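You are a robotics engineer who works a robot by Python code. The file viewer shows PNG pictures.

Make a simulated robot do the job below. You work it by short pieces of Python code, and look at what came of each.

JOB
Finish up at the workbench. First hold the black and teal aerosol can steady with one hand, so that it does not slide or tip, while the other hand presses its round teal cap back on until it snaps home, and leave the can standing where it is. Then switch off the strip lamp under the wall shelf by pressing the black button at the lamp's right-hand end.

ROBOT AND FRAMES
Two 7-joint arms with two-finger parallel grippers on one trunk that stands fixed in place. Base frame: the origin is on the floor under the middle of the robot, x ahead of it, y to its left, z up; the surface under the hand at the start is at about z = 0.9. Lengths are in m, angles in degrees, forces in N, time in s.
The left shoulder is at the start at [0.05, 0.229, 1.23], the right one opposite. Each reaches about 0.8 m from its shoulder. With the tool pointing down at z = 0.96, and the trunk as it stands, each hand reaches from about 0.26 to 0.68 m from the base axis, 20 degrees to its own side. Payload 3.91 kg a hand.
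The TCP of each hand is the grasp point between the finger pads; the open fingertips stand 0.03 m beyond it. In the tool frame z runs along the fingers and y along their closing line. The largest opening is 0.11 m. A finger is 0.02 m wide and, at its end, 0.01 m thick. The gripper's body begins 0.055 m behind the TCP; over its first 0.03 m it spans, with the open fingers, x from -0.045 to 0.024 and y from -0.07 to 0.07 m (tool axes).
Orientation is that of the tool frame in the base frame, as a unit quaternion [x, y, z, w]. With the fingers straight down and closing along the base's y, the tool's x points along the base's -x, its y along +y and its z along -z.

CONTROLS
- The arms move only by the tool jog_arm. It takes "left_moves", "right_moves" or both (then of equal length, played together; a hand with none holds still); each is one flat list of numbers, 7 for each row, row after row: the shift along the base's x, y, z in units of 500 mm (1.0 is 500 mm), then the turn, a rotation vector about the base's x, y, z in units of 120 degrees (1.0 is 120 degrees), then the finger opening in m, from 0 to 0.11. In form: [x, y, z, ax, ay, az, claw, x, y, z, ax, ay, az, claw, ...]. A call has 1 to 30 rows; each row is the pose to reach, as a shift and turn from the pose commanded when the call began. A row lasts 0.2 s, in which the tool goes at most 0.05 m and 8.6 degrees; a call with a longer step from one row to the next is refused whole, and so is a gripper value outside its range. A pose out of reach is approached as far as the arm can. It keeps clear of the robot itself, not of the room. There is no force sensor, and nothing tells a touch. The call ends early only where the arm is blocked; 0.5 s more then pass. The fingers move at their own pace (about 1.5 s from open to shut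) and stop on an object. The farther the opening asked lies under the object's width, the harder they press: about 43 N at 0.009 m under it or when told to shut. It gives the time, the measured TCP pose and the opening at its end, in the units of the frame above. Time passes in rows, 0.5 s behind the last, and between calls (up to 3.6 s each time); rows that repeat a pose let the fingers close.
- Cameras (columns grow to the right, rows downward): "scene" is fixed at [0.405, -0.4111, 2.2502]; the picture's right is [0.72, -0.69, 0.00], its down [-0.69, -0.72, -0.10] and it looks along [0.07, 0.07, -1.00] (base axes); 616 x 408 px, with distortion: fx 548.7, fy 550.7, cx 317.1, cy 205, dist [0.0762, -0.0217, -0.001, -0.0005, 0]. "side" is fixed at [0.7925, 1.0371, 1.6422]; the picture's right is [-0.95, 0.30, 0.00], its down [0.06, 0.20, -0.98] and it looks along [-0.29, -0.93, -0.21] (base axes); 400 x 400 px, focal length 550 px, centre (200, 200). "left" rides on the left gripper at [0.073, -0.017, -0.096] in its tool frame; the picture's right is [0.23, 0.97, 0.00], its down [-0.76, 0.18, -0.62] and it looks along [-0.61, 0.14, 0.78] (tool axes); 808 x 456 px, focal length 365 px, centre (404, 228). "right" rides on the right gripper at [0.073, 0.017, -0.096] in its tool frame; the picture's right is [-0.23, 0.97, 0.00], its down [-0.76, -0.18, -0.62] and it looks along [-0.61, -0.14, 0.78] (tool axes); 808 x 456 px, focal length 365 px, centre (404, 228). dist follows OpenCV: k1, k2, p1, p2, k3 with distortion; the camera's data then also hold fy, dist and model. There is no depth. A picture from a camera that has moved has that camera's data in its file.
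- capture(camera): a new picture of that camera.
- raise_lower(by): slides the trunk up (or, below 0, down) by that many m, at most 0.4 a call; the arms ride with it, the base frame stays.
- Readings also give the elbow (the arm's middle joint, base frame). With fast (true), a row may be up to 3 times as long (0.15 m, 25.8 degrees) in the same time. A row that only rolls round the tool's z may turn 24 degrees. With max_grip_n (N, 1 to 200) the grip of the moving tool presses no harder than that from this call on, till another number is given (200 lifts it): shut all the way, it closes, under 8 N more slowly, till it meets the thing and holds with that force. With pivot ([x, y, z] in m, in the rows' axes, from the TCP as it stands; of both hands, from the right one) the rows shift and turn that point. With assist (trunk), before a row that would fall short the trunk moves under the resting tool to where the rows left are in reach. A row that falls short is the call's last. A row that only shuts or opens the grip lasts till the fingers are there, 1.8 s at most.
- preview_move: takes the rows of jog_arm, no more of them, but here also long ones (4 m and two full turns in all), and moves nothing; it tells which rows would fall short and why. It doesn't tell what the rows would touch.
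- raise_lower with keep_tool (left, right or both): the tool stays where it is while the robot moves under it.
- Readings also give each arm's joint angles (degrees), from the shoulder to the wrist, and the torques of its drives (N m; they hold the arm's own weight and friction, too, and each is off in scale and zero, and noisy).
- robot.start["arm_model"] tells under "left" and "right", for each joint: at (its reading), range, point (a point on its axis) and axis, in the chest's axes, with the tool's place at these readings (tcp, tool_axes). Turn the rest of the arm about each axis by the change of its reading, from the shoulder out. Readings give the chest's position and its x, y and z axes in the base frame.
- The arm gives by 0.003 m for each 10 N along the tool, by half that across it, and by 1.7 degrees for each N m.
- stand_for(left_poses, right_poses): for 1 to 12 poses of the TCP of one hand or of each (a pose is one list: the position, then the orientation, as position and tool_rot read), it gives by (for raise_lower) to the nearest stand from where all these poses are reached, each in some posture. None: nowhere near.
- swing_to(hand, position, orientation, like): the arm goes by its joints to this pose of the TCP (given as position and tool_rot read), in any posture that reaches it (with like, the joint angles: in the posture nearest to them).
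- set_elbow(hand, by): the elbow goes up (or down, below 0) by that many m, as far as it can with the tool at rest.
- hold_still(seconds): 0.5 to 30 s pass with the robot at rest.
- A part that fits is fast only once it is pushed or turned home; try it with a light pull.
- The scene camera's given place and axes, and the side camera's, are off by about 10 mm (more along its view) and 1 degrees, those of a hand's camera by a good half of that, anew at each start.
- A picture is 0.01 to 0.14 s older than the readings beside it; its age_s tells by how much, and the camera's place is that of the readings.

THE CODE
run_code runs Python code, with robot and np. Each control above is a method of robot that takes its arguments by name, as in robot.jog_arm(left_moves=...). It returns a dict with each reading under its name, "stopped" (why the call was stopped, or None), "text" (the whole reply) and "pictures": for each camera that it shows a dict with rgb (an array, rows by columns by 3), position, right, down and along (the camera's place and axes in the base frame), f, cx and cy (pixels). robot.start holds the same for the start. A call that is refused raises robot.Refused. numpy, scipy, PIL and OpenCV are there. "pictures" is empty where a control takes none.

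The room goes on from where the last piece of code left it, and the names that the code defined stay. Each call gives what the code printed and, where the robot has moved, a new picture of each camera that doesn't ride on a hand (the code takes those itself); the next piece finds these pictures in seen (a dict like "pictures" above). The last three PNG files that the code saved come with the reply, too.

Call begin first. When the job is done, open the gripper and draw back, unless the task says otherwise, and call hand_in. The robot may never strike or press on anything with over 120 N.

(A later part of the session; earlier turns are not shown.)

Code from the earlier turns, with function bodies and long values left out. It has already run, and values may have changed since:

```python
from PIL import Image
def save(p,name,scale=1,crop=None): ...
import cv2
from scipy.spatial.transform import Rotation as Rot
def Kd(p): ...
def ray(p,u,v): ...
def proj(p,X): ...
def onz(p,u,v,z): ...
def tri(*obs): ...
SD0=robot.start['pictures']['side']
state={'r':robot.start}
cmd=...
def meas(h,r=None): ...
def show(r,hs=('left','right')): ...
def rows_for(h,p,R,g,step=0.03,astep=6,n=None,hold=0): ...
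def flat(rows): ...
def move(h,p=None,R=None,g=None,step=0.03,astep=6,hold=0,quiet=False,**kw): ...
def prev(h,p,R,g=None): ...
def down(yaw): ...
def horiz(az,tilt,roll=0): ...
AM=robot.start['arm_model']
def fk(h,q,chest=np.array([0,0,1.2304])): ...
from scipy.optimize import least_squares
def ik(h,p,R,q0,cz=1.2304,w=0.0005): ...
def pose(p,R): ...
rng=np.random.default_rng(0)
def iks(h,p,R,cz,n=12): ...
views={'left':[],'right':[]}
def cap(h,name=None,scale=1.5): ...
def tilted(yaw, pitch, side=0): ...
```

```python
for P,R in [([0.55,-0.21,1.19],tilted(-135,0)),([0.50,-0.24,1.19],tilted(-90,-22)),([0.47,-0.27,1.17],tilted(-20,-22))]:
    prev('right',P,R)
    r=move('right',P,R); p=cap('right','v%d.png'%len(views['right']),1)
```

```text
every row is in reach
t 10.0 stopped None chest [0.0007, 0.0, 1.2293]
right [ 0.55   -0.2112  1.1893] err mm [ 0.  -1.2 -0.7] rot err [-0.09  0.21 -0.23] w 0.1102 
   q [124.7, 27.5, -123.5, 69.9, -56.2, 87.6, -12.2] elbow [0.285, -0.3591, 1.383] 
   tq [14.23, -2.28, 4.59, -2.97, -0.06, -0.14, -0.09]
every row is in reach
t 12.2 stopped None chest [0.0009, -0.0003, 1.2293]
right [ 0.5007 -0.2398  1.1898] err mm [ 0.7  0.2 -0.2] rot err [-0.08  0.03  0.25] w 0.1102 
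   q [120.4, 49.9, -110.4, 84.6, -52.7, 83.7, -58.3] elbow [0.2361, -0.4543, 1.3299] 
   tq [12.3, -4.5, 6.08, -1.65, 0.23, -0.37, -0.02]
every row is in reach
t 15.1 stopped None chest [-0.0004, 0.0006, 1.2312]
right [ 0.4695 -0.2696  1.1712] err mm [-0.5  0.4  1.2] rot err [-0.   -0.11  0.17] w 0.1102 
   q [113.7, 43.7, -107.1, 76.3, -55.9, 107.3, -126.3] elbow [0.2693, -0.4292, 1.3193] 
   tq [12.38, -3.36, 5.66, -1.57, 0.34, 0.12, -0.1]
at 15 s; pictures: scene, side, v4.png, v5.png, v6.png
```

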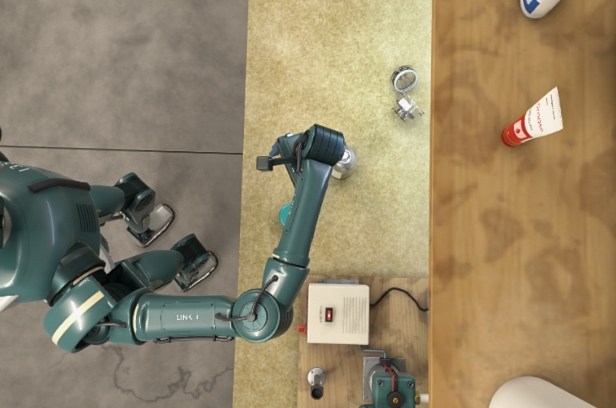

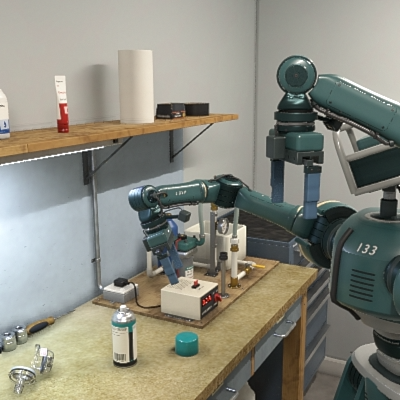

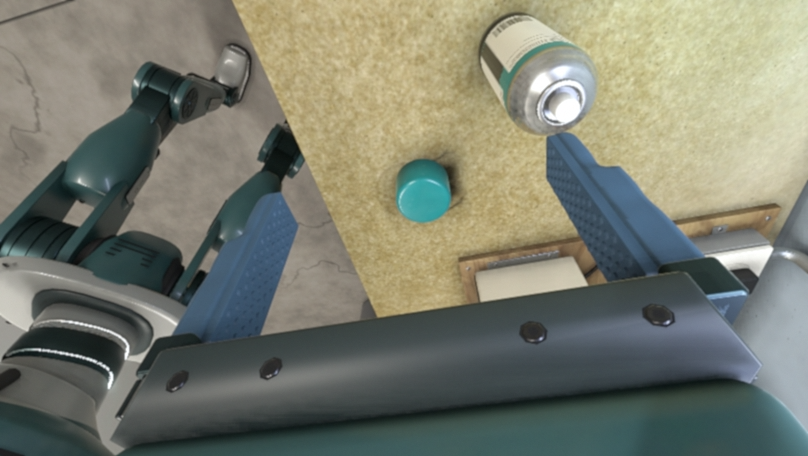

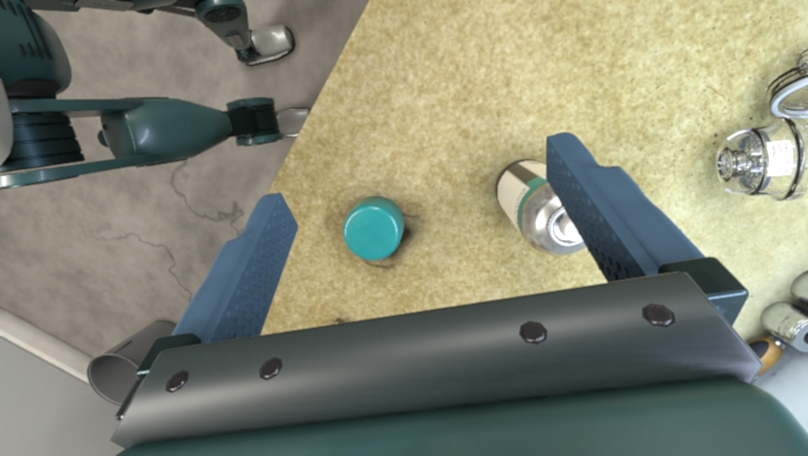

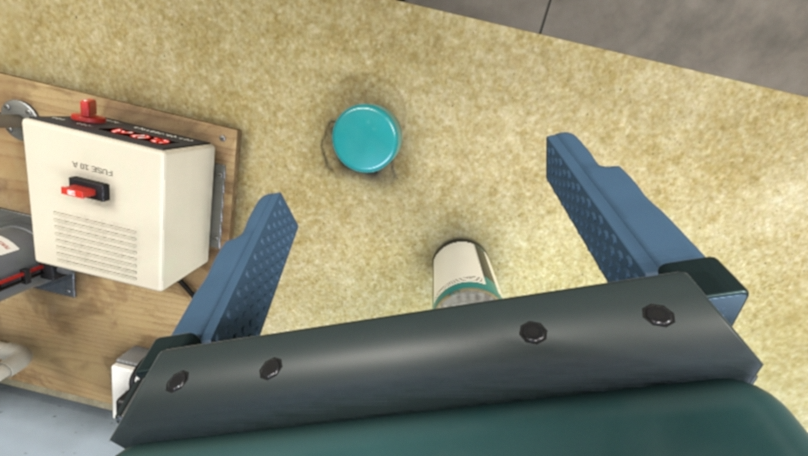

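```python
def camR(p): return np.array([p['right'],p['down'],p['along']]).T
def corr(p,x,e=None):
    # x: 6 mount correction in camera axes (t, rotvec); e: 6 per-view correction
    q=dict(p);M=camR(p);U,_,Vt=np.linalg.svd(M);M=U@Vt
    pos=np.array(p['position'])+M@x[:3];M=M@Rot.from_rotvec(x[3:6]).as_matrix()
    if e is not None:
        pos=pos+e[:3];M=Rot.from_rotvec(e[3:]).as_matrix()@M
    q['position']=pos;q['right'],q['down'],q['along']=M.T
    return q
def pproj(p,X):
    c=(np.atleast_2d(X)-p['position'])@camR(p)
    return np.c_[p['f']*c[:,0]/c[:,2]+p['cx'],p['f']*c[:,1]/c[:,2]+p['cy']],c[:,2]
def ponz(p,uv,z):
    d=np.c_[(uv[:,0]-p['cx'])/p['f'],(uv[:,1]-p['cy'])/p['f'],np.ones(len(uv))]@camR(p).T
    return p['position']+d*((z-p['position'][2])/d[:,2])[:,None]
X0,Y0,RES,NX,NY=0.25,-0.5,0.001,550,550
gx,gy=np.meshgrid(X0+RES*np.arange(NX),Y0+RES*np.arange(NY))
def ortho(p,z):
    uv,dep=pproj(p,np.c_[gx.ravel(),gy.ravel(),np.full(gx.size,z)])
    uv[dep<0.02]=-100
    mx=uv[:,0].reshape(NY,NX).astype(np.float32);my=uv[:,1].reshape(NY,NX).astype(np.float32)
    rgb=np.array(p['rgb']).astype(np.uint8)
    hsv=cv2.cvtColor(cv2.GaussianBlur(rgb,(0,0),1.5),cv2.COLOR_RGB2HSV)
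    m=((hsv[...,0]>17)&(hsv[...,0]<40)&(hsv[...,1]>50)&(hsv[...,2]>110)).astype(np.uint8)
    o=cv2.remap(rgb,mx,my,cv2.INTER_CUBIC);mm=cv2.remap(m,mx,my,cv2.INTER_NEAREST)
    g=o.astype(np.float32).mean(2);g=cv2.GaussianBlur(g,(0,0),1.0)-cv2.GaussianBlur(g,(0,0),5)
    return o,g,cv2.erode(mm,np.ones((9,9),np.uint8))
def matches(V,z,S=18,H=16,thr=0.6):
    O=[ortho(p,z) for p in V];out=[]
    for i in range(len(V)):
        for j in range(i+1,len(V)):
            for cy in range(H+S,NY-H-S,24):
                for cx in range(H+S,NX-H-S,24):
                    if not O[i][2][cy-H:cy+H+1,cx-H:cx+H+1].all() or not O[j][2][cy-H:cy+H+1,cx-H:cx+H+1].all(): continue
                    c=cv2.matchTemplate(O[j][1][cy-H-S:cy+H+S+1,cx-H-S:cx+H+S+1],O[i][1][cy-H:cy+H+1,cx-H:cx+H+1],cv2.TM_CCOEFF_NORMED)
                    _,mv,_,(a,b)=cv2.minMaxLoc(c)
                    if mv<thr or min(a,b)<1 or max(a,b)>2*S-1: continue
                    da=0.5*(c[b,a-1]-c[b,a+1])/(c[b,a-1]-2*c[b,a]+c[b,a+1]);db=0.5*(c[b-1,a]-c[b+1,a])/(c[b-1,a]-2*c[b,a]+c[b+1,a])
                    Pi=[X0+RES*cx,Y0+RES*cy,z];Pj=[X0+RES*(cx+a+da-S),Y0+RES*(cy+b+db-S),z]
                    out.append((i,j,*pproj(V[i],Pi)[0][0],*pproj(V[j],Pj)[0][0]))
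    return np.array(out),O
VR=views['right'][:7]
Mx,O=matches(VR,0.925)
print(len(Mx))
def solve(V,Mx,z0=0.925):
    n=len(V);I=Mx[:,0].astype(int);J=Mx[:,1].astype(int)
    def f(x):
        W=[corr(V[k],x[:6],x[7+6*k:13+6*k]) for k in range(n)]
        A=np.zeros((len(Mx),3));B=A.copy()
        for k in range(n):
            if (I==k).any():A[I==k]=ponz(W[k],Mx[I==k,2:4],x[6])
            if (J==k).any():B[J==k]=ponz(W[k],Mx[J==k,4:6],x[6])
        d=(A-B)[:,:2].ravel()/0.0005
        d=np.sign(d)*np.sqrt(2*np.log1p(d*d/2))
        e=x[7:].reshape(n,6)/np.array([.0007]*3+[.002]*3)
        return np.r_[d,e.ravel(),x[:3]/0.005,x[3:6]/0.012]
    s=least_squares(f,np.r_[np.zeros(6),z0,np.zeros(6*n)],x_scale=0.001)
    C=np.linalg.inv(s.jac.T@s.jac)
    print('mount',s.x[:3]*1000,np.degrees(s.x[3:6]),'z',s.x[6],'sd',np.sqrt(np.diag(C))[:7]*1000,'rms',np.sqrt(np.mean(s.fun[:2*len(Mx)]**2)))
    return s.x
xr=solve(VR,Mx)
WR=[corr(VR[k],xr[:6],xr[7+6*k:13+6*k]) for k in range(7)]
Mx,O=matches(WR,xr[6],S=5,thr=0.6);print(len(Mx))
xr=solve(VR,Mx)
print(xr[7:].reshape(-1,6)*1000)
WR=[corr(VR[k],xr[:6],xr[7+6*k:13+6*k]) for k in range(7)]
```

```text
1156
mount [-3.3786 -3.6691 -4.4046] [-0.3443  0.25    0.1126] z 0.8984951658609733 sd [0.6918 0.966  2.8369 0.8499 2.1912 3.1231 2.0104] rms 0.1563692743136825
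1518
mount [-3.4432 -3.533  -5.1429] [-0.343   0.2606  0.0975] z 0.8983929118302608 sd [0.6766 0.9518 2.8124 0.8281 2.121  3.0362 1.985 ] rms 0.07433588300606807
[[-0.4504 -0.7599 -0.3125 -0.955  -0.581  -1.7714]
 [ 0.4375 -0.1738  0.1551 -0.6421 -0.1053  1.6445]
 [ 0.4152  1.0724  0.6565 -0.6508 -0.2181  0.8125]
 [-0.5405 -0.0057 -0.032  -1.0319 -0.154   0.544 ]
 [ 0.0339 -0.2188  0.2786 -0.7071 -0.6954 -1.7309]
 [ 0.1731 -0.0491  0.0963  1.2037 -1.5133 -0.2714]
 [-0.0687  0.1348 -0.842  -0.1209  0.8575  0.4056]]
at 15 s; pictures: none, as the robot has not moved
```

```python
ZB=xr[6]
from scipy.spatial import ConvexHull
def teal_contour(p,seed):
    rgb=np.array(p['rgb']).astype(np.float32)
    S=4
    u,v=seed;x0,y0=max(0,int(u)-70),max(0,int(v)-70)
    c=cv2.resize(rgb[y0:y0+140,x0:x0+140],None,fx=S,fy=S,interpolation=cv2.INTER_CUBIC)
    s=(c[...,2]-c[...,0])/(c.sum(2)+1)*3
    m=(s>0.05).astype(np.uint8)
    cs,_=cv2.findContours(m,cv2.RETR_EXTERNAL,cv2.CHAIN_APPROX_NONE)
    cs=[k for k in cs if cv2.pointPolygonTest(k,((u-x0)*S,(v-y0)*S),False)>0][0][:,0,:]
    return (cs[::6]+0.5)/S-0.5+[x0,y0]
th=np.linspace(0,2*np.pi,90,endpoint=False)
def ring(x,y,z,r): return np.c_[x+r*np.cos(th),y+r*np.sin(th),np.full(len(th),z)]
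def hull_d(uv,pts):
    e=ConvexHull(uv).equations
    return (pts@e[:,:2].T+e[:,2]).max(1)
CC=[teal_contour(w,pproj(w,[0.423,-0.30,0.94])[0][0]) for w in WR]
def capm(x): return np.r_[ring(x[0],x[1],ZB,x[2]),ring(x[0],x[1],x[3]-0.003,x[2]),ring(x[0],x[1],x[3],x[2]-0.003)]
s=least_squares(lambda x:np.concatenate([hull_d(pproj(w,capm(x))[0],c) for w,c in zip(WR,CC)]),[0.423,-0.3,0.031,0.95],loss='soft_l1',f_scale=0.5,x_scale=0.001)
print(s.x,np.sqrt(np.mean(s.fun**2)));CAP=s.x
def overlay(w,curves,center,half=70,S=4,col=(255,0,0)):
    u,v=pproj(w,center)[0][0];x0,y0=int(u)-half,int(v)-half
    im=np.array(Image.fromarray(np.array(w['rgb']).astype(np.uint8)).crop((x0,y0,x0+2*half,y0+2*half)).resize((2*half*S,2*half*S),Image.BICUBIC))
    for c in curves:
        uv=(pproj(w,c)[0]-[x0,y0]+0.5)*S-0.5
        for a,b in uv: cv2.circle(im,(int(round(a)),int(round(b))),1,col,-1)
    return im,(x0,y0)
ims=[overlay(w,[capm(CAP)],[CAP[0],CAP[1],0.93],55,3)[0] for w in WR]
Image.fromarray(np.vstack([np.hstack(ims[:4]),np.hstack(ims[4:]+[ims[0]*0])])).save('a.png')
ims=[]
for k in (0,3,4):
    im,o=overlay(WR[k],[],[0.585,-0.295,1.0],80,4);ims.append(im);print(k,o)
Image.fromarray(np.hstack(ims)).save('b.png')
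```

```text
[ 0.4255 -0.3106  0.0316  0.942 ] 1.130762867004968
0 (328, 145)
3 (451, 118)
4 (444, 11)
at 15 s; pictures: a.png, b.png
```

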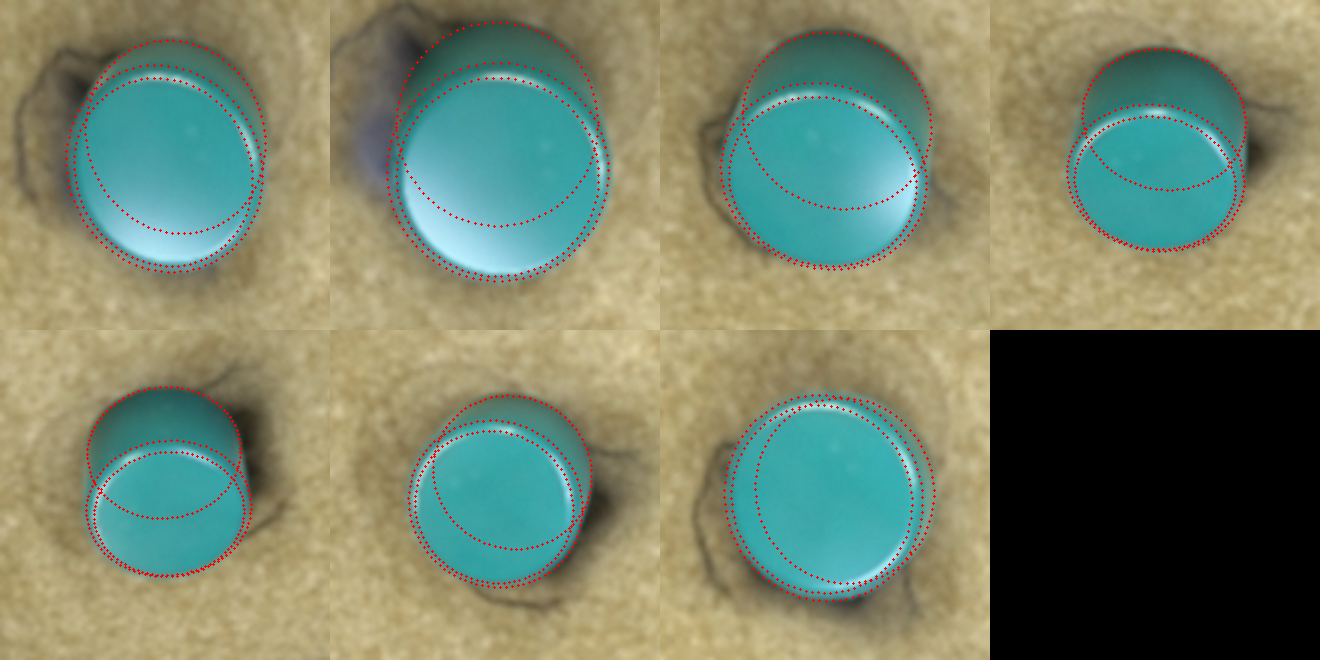

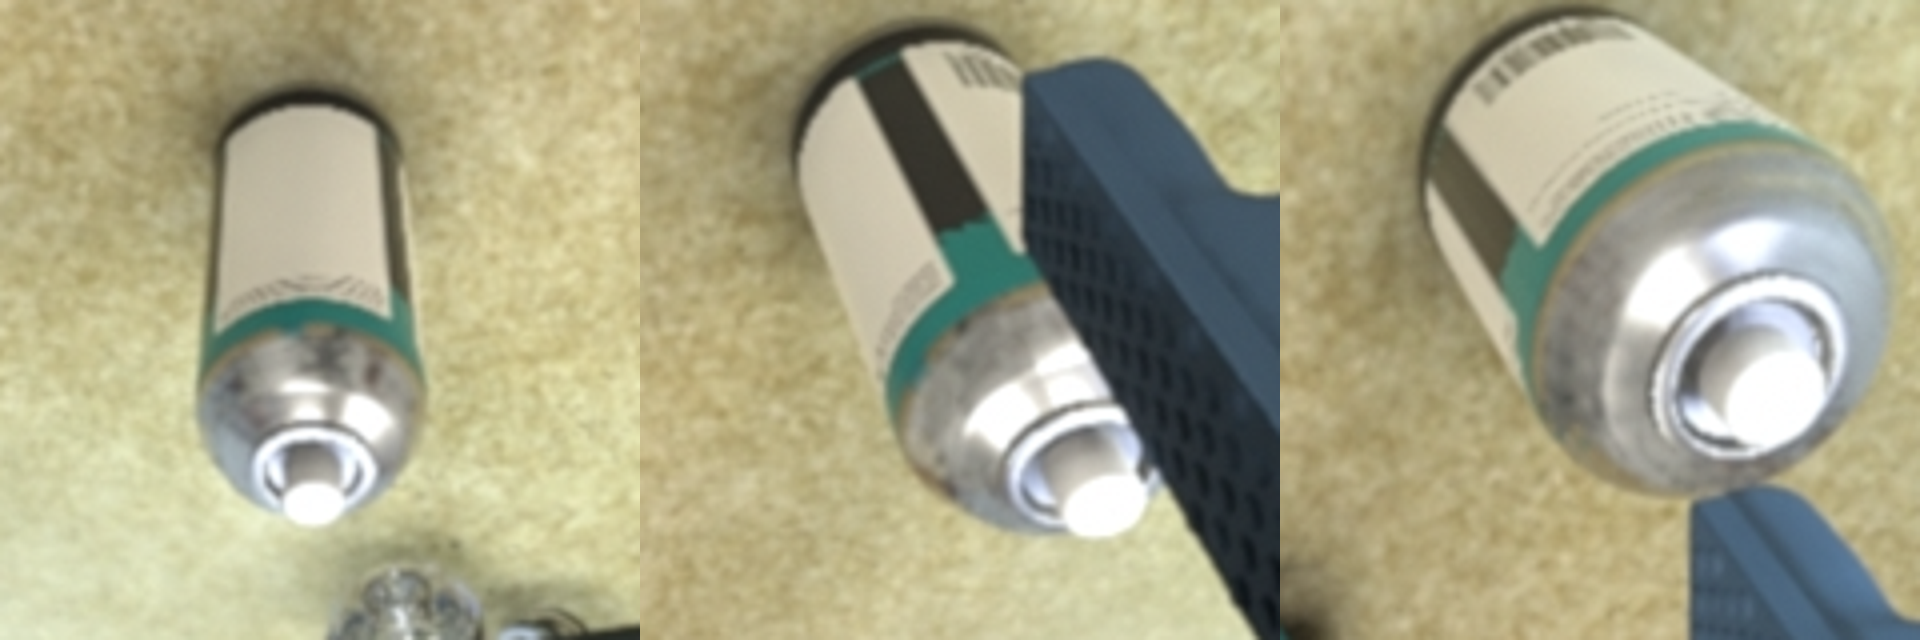

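```python
def px(o,a,b,S=4): return (o[0]+(a+.5)/S-.5,o[1]+(b+.5)/S-.5)
o0,o3,o4=(328,145),(451,118),(444,11)
NZ=tri((WR[0],*px(o0,313,503)),(WR[3],*px(o3,1103-640,505)),(WR[4],*px(o4,1777-1280,400)));print('nozzle top',NZ)
print('cup',tri((WR[0],*px(o0,314,470)),(WR[4],*px(o4,1750-1280,368))))
cx_,cy_,nz=NZ[0]
def canm(x,y,r=0.0295,zs=1.032): return [ring(x,y,ZB,r),ring(x,y,zs,r),ring(x,y,nz,0.007),ring(x,y,nz-0.015,0.015)]
ims=[overlay(WR[k],canm(cx_,cy_),[cx_,cy_,1.0],80,3)[0] for k in (0,1,2,3,4,5)]
Image.fromarray(np.vstack([np.hstack(ims[:3]),np.hstack(ims[3:])])).save('b.png')
save(SD0,'c.png',10,(100,295,210,375))
```

```text
nozzle top (array([ 0.5969, -0.3011,  1.0561]), [0.0002, 0.0003, 0.0003])
cup (array([ 0.5973, -0.3006,  1.044 ]), [0.0, 0.0])
at 15 s; pictures: b.png, c.png
```

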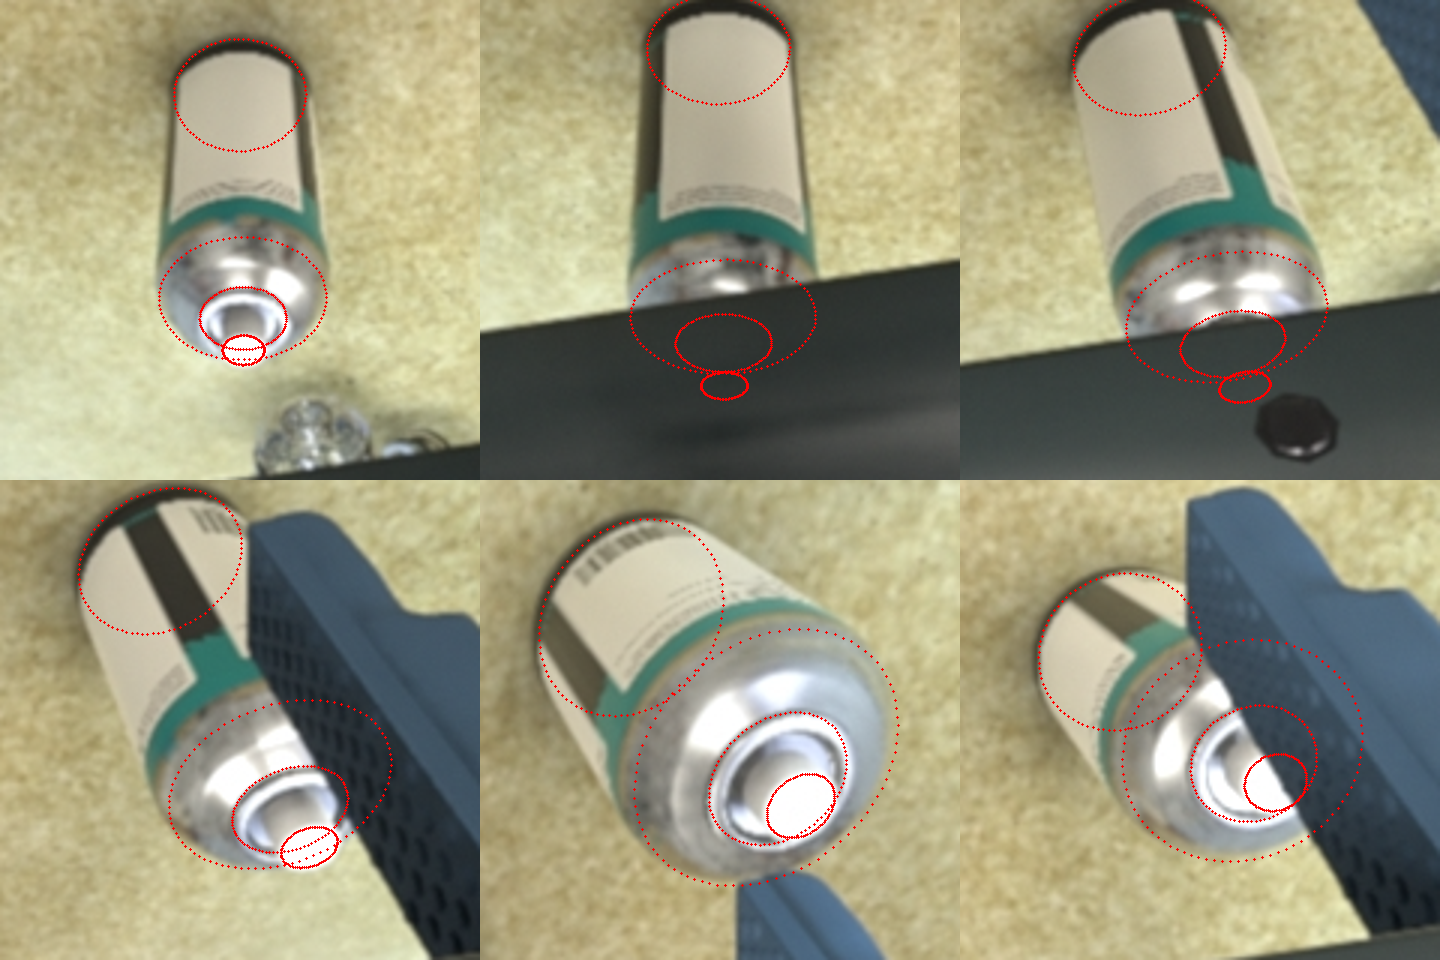

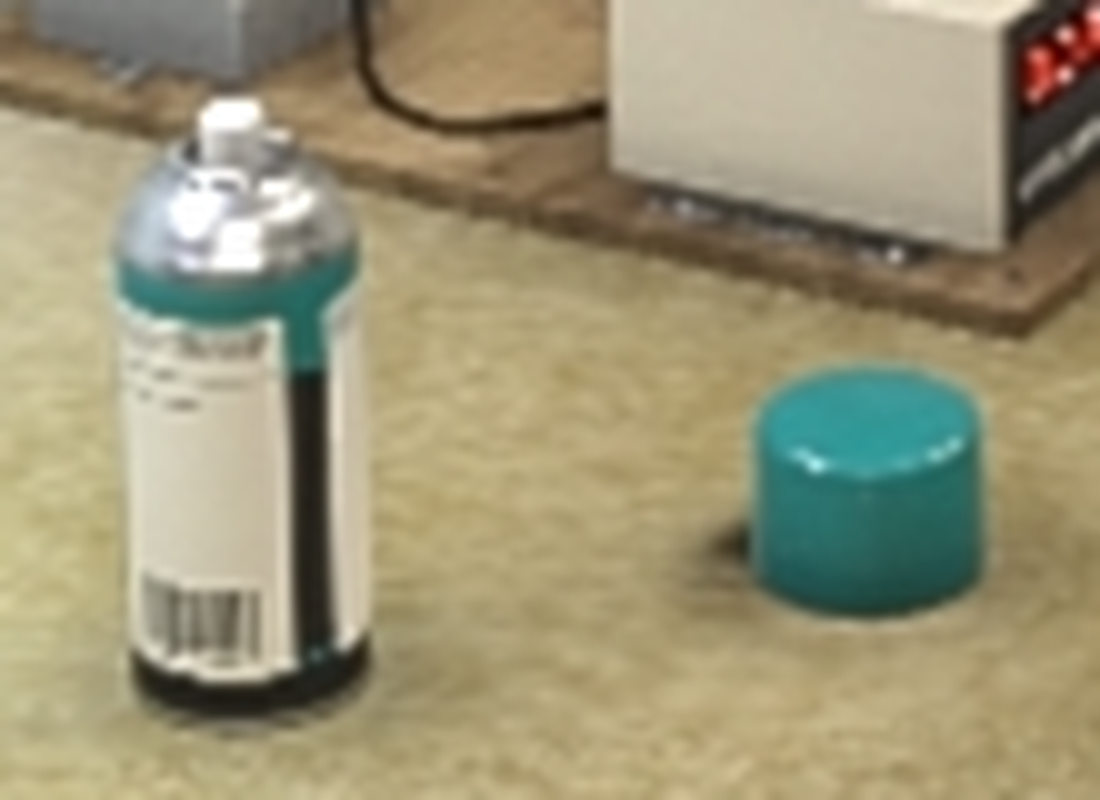

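```python
CAN=np.array([0.597,-0.301])
for az in (-50,-44,-40):
  for t in (10,15,20):
    R=horiz(az,t)
    print(az,t,[robot.stand_for(left_poses=[pose(np.r_[CAN,0.965]-b*R.apply([0,0,1]),R)],right_poses=[pose(np.r_[CAN,z],down(-50)) for z in (1.04,1.115)])['text'] for b in (0,0.006,0.012)])
r=move('right',[CAP[0],CAP[1],1.12],down(-50))
r=move('right',[CAP[0],CAP[1],1.01],down(-50))
p=cap('right');w=corr(p,xr[:6])
im,_=overlay(w,[capm(CAP)],[CAP[0],CAP[1],0.93],110,3);Image.fromarray(im).save('a.png');save(p,'r.png')
c=teal_contour(w,pproj(w,[CAP[0],CAP[1],0.93])[0][0])
```

```text
-50 10 ['by: None', 'by: None', 'by: -0.1']
-50 15 ['by: None', 'by: None', 'by: -0.1']
-50 20 ['by: None', 'by: None', 'by: None']
-44 10 ['by: None', 'by: None', 'by: -0.1']
-44 15 ['by: None', 'by: None', 'by: None']
-44 20 ['by: None', 'by: None', 'by: None']
-40 10 ['by: None', 'by: None', 'by: -0.1']
-40 15 ['by: None', 'by: None', 'by: None']
-40 20 ['by: None', 'by: None', 'by: None']
t 17.0 stopped None chest [-0.0004, 0.0008, 1.2311]
right [ 0.4241 -0.3106  1.1205] err mm [-1.4  0.   0.5] rot err [ 0.06 -0.41 -0.05] w 0.1102 
   q [119.5, 63.4, -111.7, 108.2, -76.7, 90.6, -87.6] elbow [0.1895, -0.5004, 1.3015] 
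   tq [9.08, -4.3, 5.85, -1.32, 0.01, -0.08, -0.07]
t 18.2 stopped None chest [-0.0003, -0.0007, 1.2288]
right [ 0.4237 -0.3112  1.0097] err mm [-1.8 -0.6 -0.3] rot err [-0.26 -0.01 -0.05] w 0.1102 
   q [108.4, 63.3, -118.2, 109.6, -86.3, 76.4, -86.2] elbow [0.2016, -0.4953, 1.2672] 
   tq [9.48, -2.74, 5.91, -0.44, -0.04, -0.13, -0.06]
at 18 s; pictures: scene, side, a.png, r.png
```

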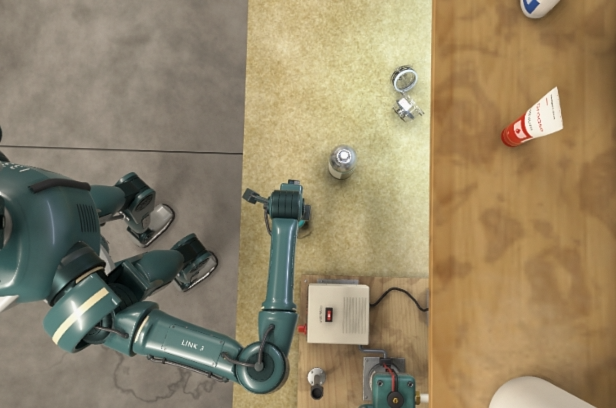

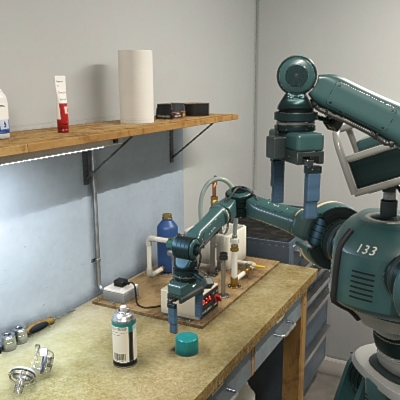

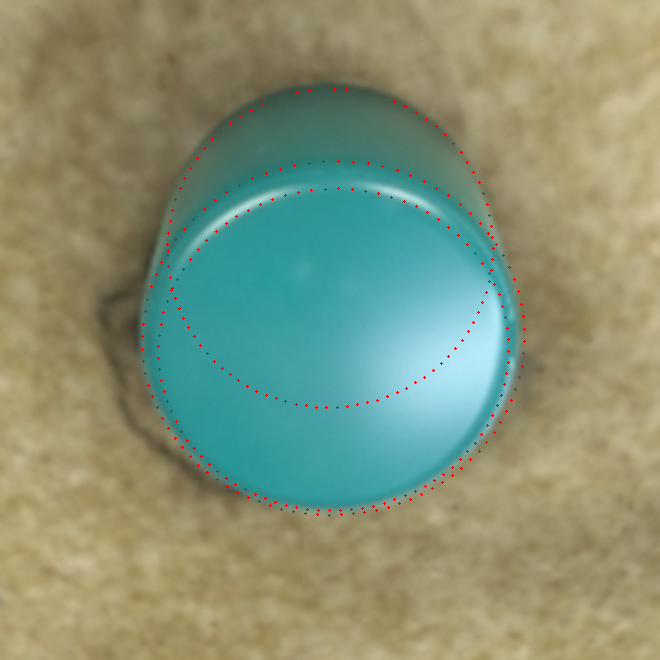

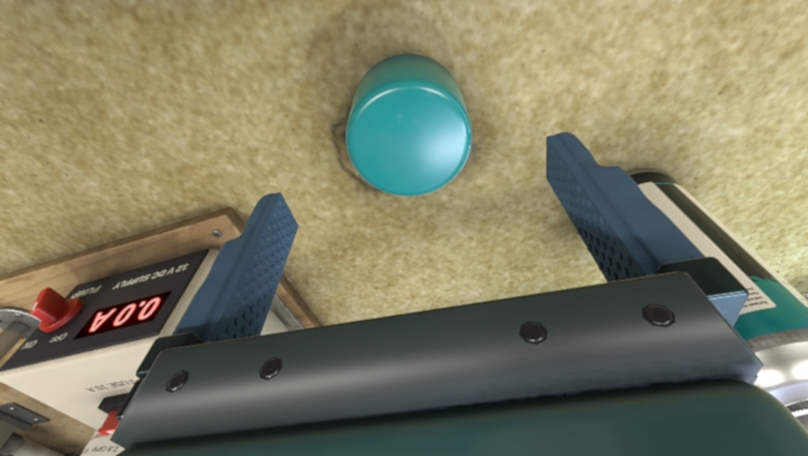

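```python
tp,tR=meas('right')
for sx in (-1,1):
  for sy in (-1,1):
    X=tp+tR.apply([0.01*sx,0.055*sy,0.03]); print(sx,sy,pproj(w,X)[0],pproj(p,X)[0])
ims=[np.array(Image.fromarray(p['rgb']).crop(b).resize((640,640),Image.BICUBIC)) for b in ((240,180,320,260),(520,120,600,200))]
Image.fromarray(np.hstack(ims)).save('a.png')
for cz in (1.03,1.06,1.08,1.10,1.13):
  for t in (10,15):
    for b in (0,0.008):
      R=horiz(-44,t)
      q,e,pts=ik('left',np.r_[CAN,0.965]-b*R.apply([0,0,1]),R,np.array([81,-15,-85,49,20,-30,-110.]),cz,w=0.01)
      print(cz,t,b,np.round(q),round(e,4),pts[3])
  q,e,pts=ik('right',np.r_[CAN,1.105],down(-50),np.array(state['r']['right_joint angles']),cz,w=0.01)
  print('  right',np.round(q),round(e,4),pts[3])
```

```text
-1 -1 [[292.2903 231.1363]] [[282.6482 225.1918]]
-1 1 [[543.4405 183.1424]] [[541.6401 175.0237]]
1 -1 [[272.4353 194.9699]] [[261.3609 187.1519]]
1 1 [[543.8432 138.6824]] [[541.6924 127.8827]]
1.03 10 0 [  84.  -21.  -86.   47.   16.  -26. -112.] 0.0 [0.3306 0.0992 0.9995]
1.03 10 0.008 [  83.  -19.  -86.   51.   15.  -28. -111.] 0.0 [0.3349 0.1093 0.9979]
1.03 15 0 [  87.  -22.  -88.   45.   30.  -27. -121.] 0.0001 [0.33   0.0952 1.0157]
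1.03 15 0.008 [  87.  -20.  -88.   50.   29.  -29. -119.] 0.0 [0.3347 0.1054 1.0158]
  right [ 117.   11. -107.   10.  -75.  114. -132.] 0.0065 [ 0.3263 -0.2706  1.1657]
1.06 10 0 [  79.  -21.  -86.   46.    9.  -24. -110.] 0.0 [0.3266 0.097  1.0092]
1.06 10 0.008 [  79.  -19.  -86.   50.    9.  -27. -109.] 0.0 [0.331  0.1075 1.0073]
1.06 15 0 [  83.  -22.  -90.   44.   25.  -26. -118.] 0.0 [0.3279 0.0937 1.0283]
1.06 15 0.008 [  83.  -20.  -89.   49.   23.  -28. -116.] 0.0 [0.3327 0.1043 1.0276]
  right [ 117.   21. -106.   30.  -72.  109. -122.] 0.0005 [ 0.3158 -0.3227  1.1908]
1.08 10 0 [  76.  -22.  -85.   44.    5.  -23. -108.] 0.0001 [0.3226 0.0946 1.0157]
1.08 10 0.008 [  76.  -20.  -85.   49.    4.  -25. -108.] 0.0001 [0.3272 0.1054 1.0135]
1.08 15 0 [  81.  -23.  -90.   43.   21.  -24. -115.] 0.0 [0.3253 0.0918 1.0361]
1.08 15 0.008 [  81.  -20.  -89.   48.   19.  -27. -114.] 0.0 [0.3303 0.1027 1.0351]
  right [ 116.   24. -106.   36.  -72.  106. -119.] 0.0004 [ 0.3129 -0.3387  1.2039]
1.1 10 0 [  73.  -23.  -85.   42.   -0.  -22. -106.] 0.0001 [0.3175 0.0913 1.0225]
1.1 10 0.008 [  73.  -20.  -85.   47.   -0.  -24. -106.] 0.0001 [0.3223 0.1026 1.02  ]
1.1 15 0 [  78.  -23.  -90.   42.   17.  -23. -114.] 0.002 [0.3218 0.0895 1.0438]
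1.1 15 0.008 [  78.  -21.  -90.   46.   15.  -26. -113.] 0.0 [0.3269 0.1005 1.0423]
  right [ 115.   27. -106.   41.  -72.  104. -116.] 0.0003 [ 0.311  -0.3506  1.2166]
1.13 10 0 [ 72. -23. -90.  40.  -8. -20. -94.] 0.0258 [0.3143 0.0895 1.0452]
1.13 10 0.008 [  69.  -22.  -83.   43.   -8.  -21. -104.] 0.0001 [0.3128 0.0966 1.0304]
1.13 15 0 [  74.  -23.  -90.   40.   10.  -21. -110.] 0.0356 [0.3173 0.0895 1.0553]
1.13 15 0.008 [  74.  -22.  -89.   43.    9.  -23. -110.] 0.0 [0.3199 0.0956 1.0533]
  right [ 113.   29. -107.   47.  -72.  100. -114.] 0.0002 [ 0.3092 -0.3642  1.2352]
at 18 s; pictures: a.png
```

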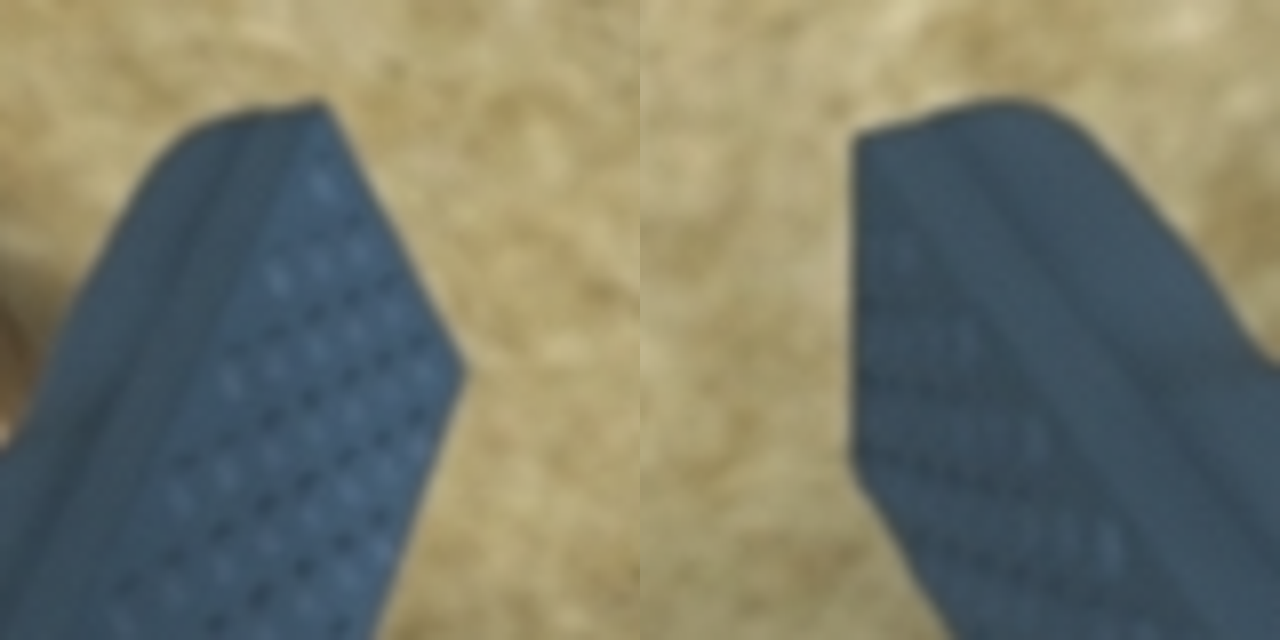

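```python
FO={(1,-1):(280,191.8),(-1,-1):(298,226),(1,1):(546.1,136.4),(-1,1):(546,177)}
VR=views['right'][:8]
Mx,O=matches([corr(v,xr[:6]) for v in VR],xr[6],S=6,thr=0.6);print(len(Mx))
def toolcam(p):
    q=dict(p);Ri=p['R'].inv()
    q['position']=Ri.apply(p['position']-p['tcp'])
    for k in ('right','down','along'): q[k]=Ri.apply(p[k])
    return q
for v in VR: print(toolcam(v)['position'],toolcam(v)['along'])
TC=toolcam(VR[0]);TC['position']=np.mean([toolcam(v)['position'] for v in VR],0)
for k in ('right','down','along'): TC[k]=np.mean([toolcam(v)[k] for v in VR],0)
def solve2(V,Mx,TC,FO,z0=0.9):
    n=len(V);I=Mx[:,0].astype(int);J=Mx[:,1].astype(int)
    def f(x):
        W=[corr(V[k],x[:6],x[10+6*k:16+6*k]) for k in range(n)]
        A=np.zeros((len(Mx),3));B=A.copy()
        for k in range(n):
            if (I==k).any():A[I==k]=ponz(W[k],Mx[I==k,2:4],x[6])
            if (J==k).any():B[J==k]=ponz(W[k],Mx[J==k,4:6],x[6])
        d=(A-B)[:,:2].ravel()/0.0003
        d=np.sign(d)*np.sqrt(2*np.log1p(d*d/2))
        e=x[10:].reshape(n,6)/np.array([.0007]*3+[.002]*3)
        T=corr(TC,x[:6])
        fr=np.concatenate([pproj(T,[sx*x[7],sy*x[8],x[9]])[0][0]-uv for (sx,sy),uv in FO.items()])/0.7
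        return np.r_[fr,d,e.ravel(),x[:3]/0.005,x[3:6]/0.012,(x[7]-0.0095)/0.001,(x[8]-0.055)/0.0004,(x[9]-0.03)/0.001]
    s=least_squares(f,np.r_[np.zeros(6),z0,0.0095,0.055,0.03,np.zeros(6*n)],x_scale=0.001)
    C=np.linalg.inv(s.jac.T@s.jac)
    print('mount',s.x[:3]*1000,np.degrees(s.x[3:6]),'z',s.x[6:10],'sd',np.sqrt(np.diag(C))[:7]*1000,'finger res',s.fun[:8]*0.7)
    return s.x
x2=solve2(VR,Mx,TC,FO)
print(x2[10:].reshape(-1,6)*1000)
WR=[corr(VR[k],x2[:6],x2[10+6*k:16+6*k]) for k in range(8)];ZB=x2[6];XR=x2[:6]
CC=[teal_contour(w,pproj(w,[CAP[0],CAP[1],0.93])[0][0]) for w in WR[:7]]
s=least_squares(lambda x:np.concatenate([hull_d(pproj(w,capm(x))[0],c) for w,c in zip(WR,CC)]),CAP,loss='soft_l1',f_scale=0.5,x_scale=0.001)
print('cap',s.x);CAP=s.x
NZ=tri((WR[0],*px(o0,313,503)),(WR[3],*px(o3,1103-640,505)),(WR[4],*px(o4,1777-1280,400)));print('nozzle top',NZ)
print('cup',tri((WR[0],*px(o0,314,470)),(WR[4],*px(o4,1750-1280,368))))
```

```text
1762
[ 0.0733  0.0182 -0.0952] [-0.6066 -0.1382  0.7829]
[ 0.0743  0.0179 -0.0964] [-0.6081 -0.1433  0.7809]
[ 0.072   0.0163 -0.0942] [-0.6077 -0.1389  0.7819]
[ 0.0753  0.0165 -0.0943] [-0.6065 -0.1419  0.7823]
[ 0.0745  0.0152 -0.0949] [-0.6064 -0.141   0.7825]
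[ 0.0722  0.0155 -0.0959] [-0.6068 -0.1414  0.7822]
[ 0.0723  0.018  -0.0955] [-0.607  -0.1412  0.782 ]
[ 0.0737  0.0188 -0.0955] [-0.6064 -0.1411  0.7824]
mount [-3.7224 -2.3498 -8.2932] [-0.3585  0.2326  0.1614] z [0.8988 0.0094 0.0551 0.0307] sd [0.2589 0.5315 1.0369 0.7311 1.3752 1.6979 1.1132] finger res [-0.0339  0.2075 -0.1615 -0.3922  0.0974 -0.0227 -0.3247  0.5652]
[[-0.4581 -0.5921 -0.1385 -1.5044 -0.4297 -1.7394]
 [ 0.203  -0.3016 -0.0492 -1.065   0.284   1.6925]
 [ 0.5278  1.1077  0.3017 -0.9455  0.047   0.8381]
 [-0.2889 -0.141  -0.2182 -0.9369 -0.3075  0.6729]
 [ 0.2483 -0.6801  0.2825 -0.4683 -0.9963 -1.6243]
 [ 0.4343  0.2355  0.108   1.5405 -1.8659 -0.184 ]
 [-0.5803  0.2948 -1.0245 -0.2074  0.9317  0.4729]
 [-0.0859  0.0765  0.7385  0.7409 -1.7765  0.8592]]
cap [ 0.425  -0.3112  0.0318  0.9427]
nozzle top (array([ 0.5976, -0.3017,  1.0577]), [0.0002, 0.0003, 0.0003])
cup (array([ 0.5981, -0.3013,  1.0455]), [0.0, 0.0])
at 18 s; pictures: none, as the robot has not moved
```

```python
CAN=np.array([0.5978,-0.3015])
r=move('right',[CAP[0]+0.0005,CAP[1],0.941],down(-50),g=0.085,step=0.015,hold=1)
p=cap('right','r0.png',1)
r=move('right',g=0.0,max_grip_n=25,hold=2)
p=cap('right','r.png',1)
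```

```text
t 19.5 stopped None chest [0.0005, 0.0012, 1.2277]
right [ 0.4238 -0.3112  0.9406] err mm [-1.7  0.  -0.4] rot err [-0.26 -0.01 -0.05] w 0.0852 
   q [101.5, 60.7, -122.7, 107.1, -91.5, 66.7, -84.9] elbow [0.2159, -0.4929, 1.2508] 
   tq [9.7, -2.77, 5.86, -0.15, -0.02, -0.16, -0.02]
t 21.1 stopped None chest [0.0005, 0.0013, 1.2277]
right [ 0.4239 -0.311   0.9406] err mm [-1.6  0.2 -0.4] rot err [-0.26 -0.01 -0.05] w 0.0649 
   q [101.5, 60.7, -122.7, 107.1, -91.5, 66.7, -84.9] elbow [0.2159, -0.4929, 1.2508] 
   tq [9.99, -2.34, 5.87, -0.1, 0.01, -0.06, -0.06]
at 21 s; pictures: scene, side, r0.png, r.png
```

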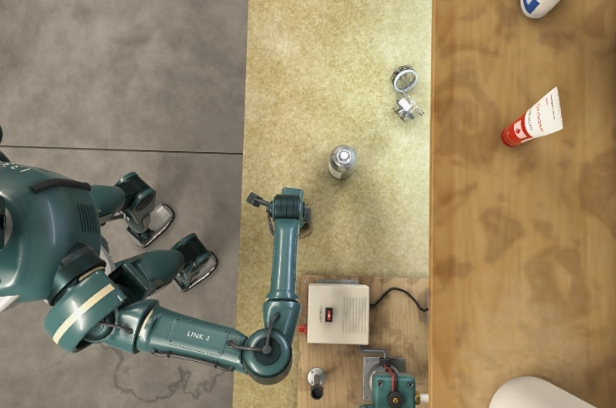

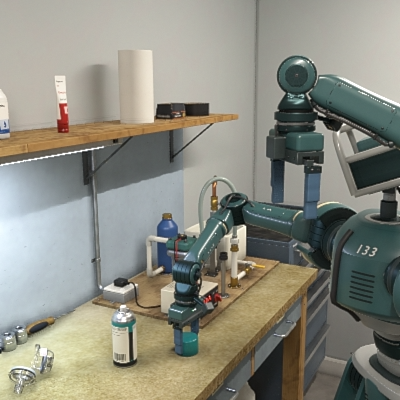

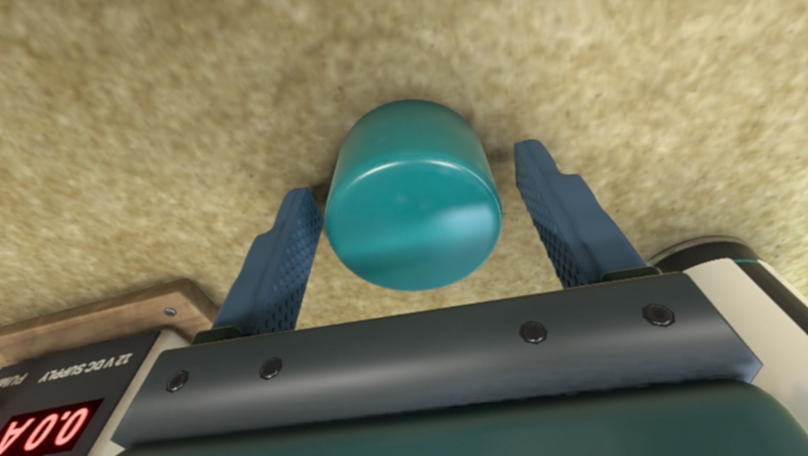

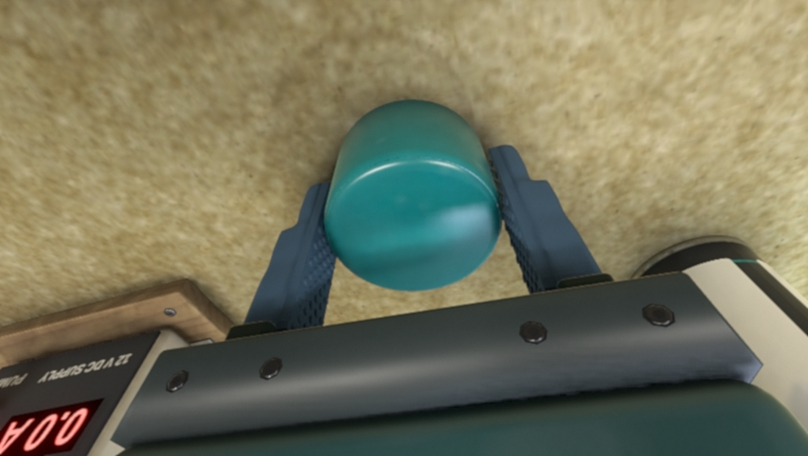

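```python
pg=views['right'][-1]
r=move('right',cmd['right'][0]+[0,0,0.03],step=0.01,quiet=True)
r=move('right',[0.44,-0.33,1.13],step=0.03)
p=cap('right','r.png',1)
TCc=corr(TC,XR)
def cap_in_hand(p,verbose=True):
    rgb=np.array(p['rgb']).astype(np.float32);S=3;x0,y0=300,70
    c=cv2.resize(rgb[y0:y0+250,x0:x0+230],None,fx=S,fy=S,interpolation=cv2.INTER_CUBIC)
    m=((c[...,1]-c[...,0])/(c.sum(2)+1)*3>0.22)&(c[...,1]>0.9*c[...,2])
    m=cv2.morphologyEx(m.astype(np.uint8),cv2.MORPH_OPEN,np.ones((5,5),np.uint8))
    cs,_=cv2.findContours(m,cv2.RETR_EXTERNAL,cv2.CHAIN_APPROX_NONE)
    cs=max(cs,key=cv2.contourArea)[:,0,:]
    pts=(cs[::5]+0.5)/S-0.5+[x0,y0]
    def mod(x):
        return np.r_[ring(x[0],x[1],x[2]+x[4],x[3]),ring(x[0],x[1],x[2]+0.003,x[3]),ring(x[0],x[1],x[2],x[3]-0.003)]
    s=least_squares(lambda x:np.r_[hull_d(pproj(TCc,mod(x))[0],pts),(x[3]-0.0325)/0.0001],[0,0,-0.002,0.0325,0.044],loss='soft_l1',f_scale=0.5,x_scale=0.001)
    im,_=overlay(dict(TCc,rgb=p['rgb']),[mod(s.x)],[0,0,0.015],120,3)
    return s.x,np.median(np.abs(s.fun)),im
a=cap_in_hand(pg);b=cap_in_hand(p);print(a[:2],b[:2])
Image.fromarray(np.hstack([a[2],b[2]])).save('a.png')
```

```text
t 23.9 stopped None chest [0.0001, 0.0006, 1.2307]
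right [ 0.4409 -0.3298  1.1302] err mm [0.9 0.2 0.2] rot err [-0.26 -0.01 -0.05] w 0.0649 
   q [120.0, 62.9, -111.9, 102.8, -76.2, 92.1, -92.4] elbow [0.1884, -0.4998, 1.3028] 
   tq [9.89, -5.44, 6.25, -1.34, -0.01, -0.06, 0.02]
(array([-0.0023, -0.0003,  0.0005,  0.0325,  0.0458]), np.float64(0.48904239939244576)) (array([-0.0028, -0.0007,  0.001 ,  0.0325,  0.047 ]), np.float64(0.4246191403697708))
at 24 s; pictures: scene, side, r.png, a.png
```

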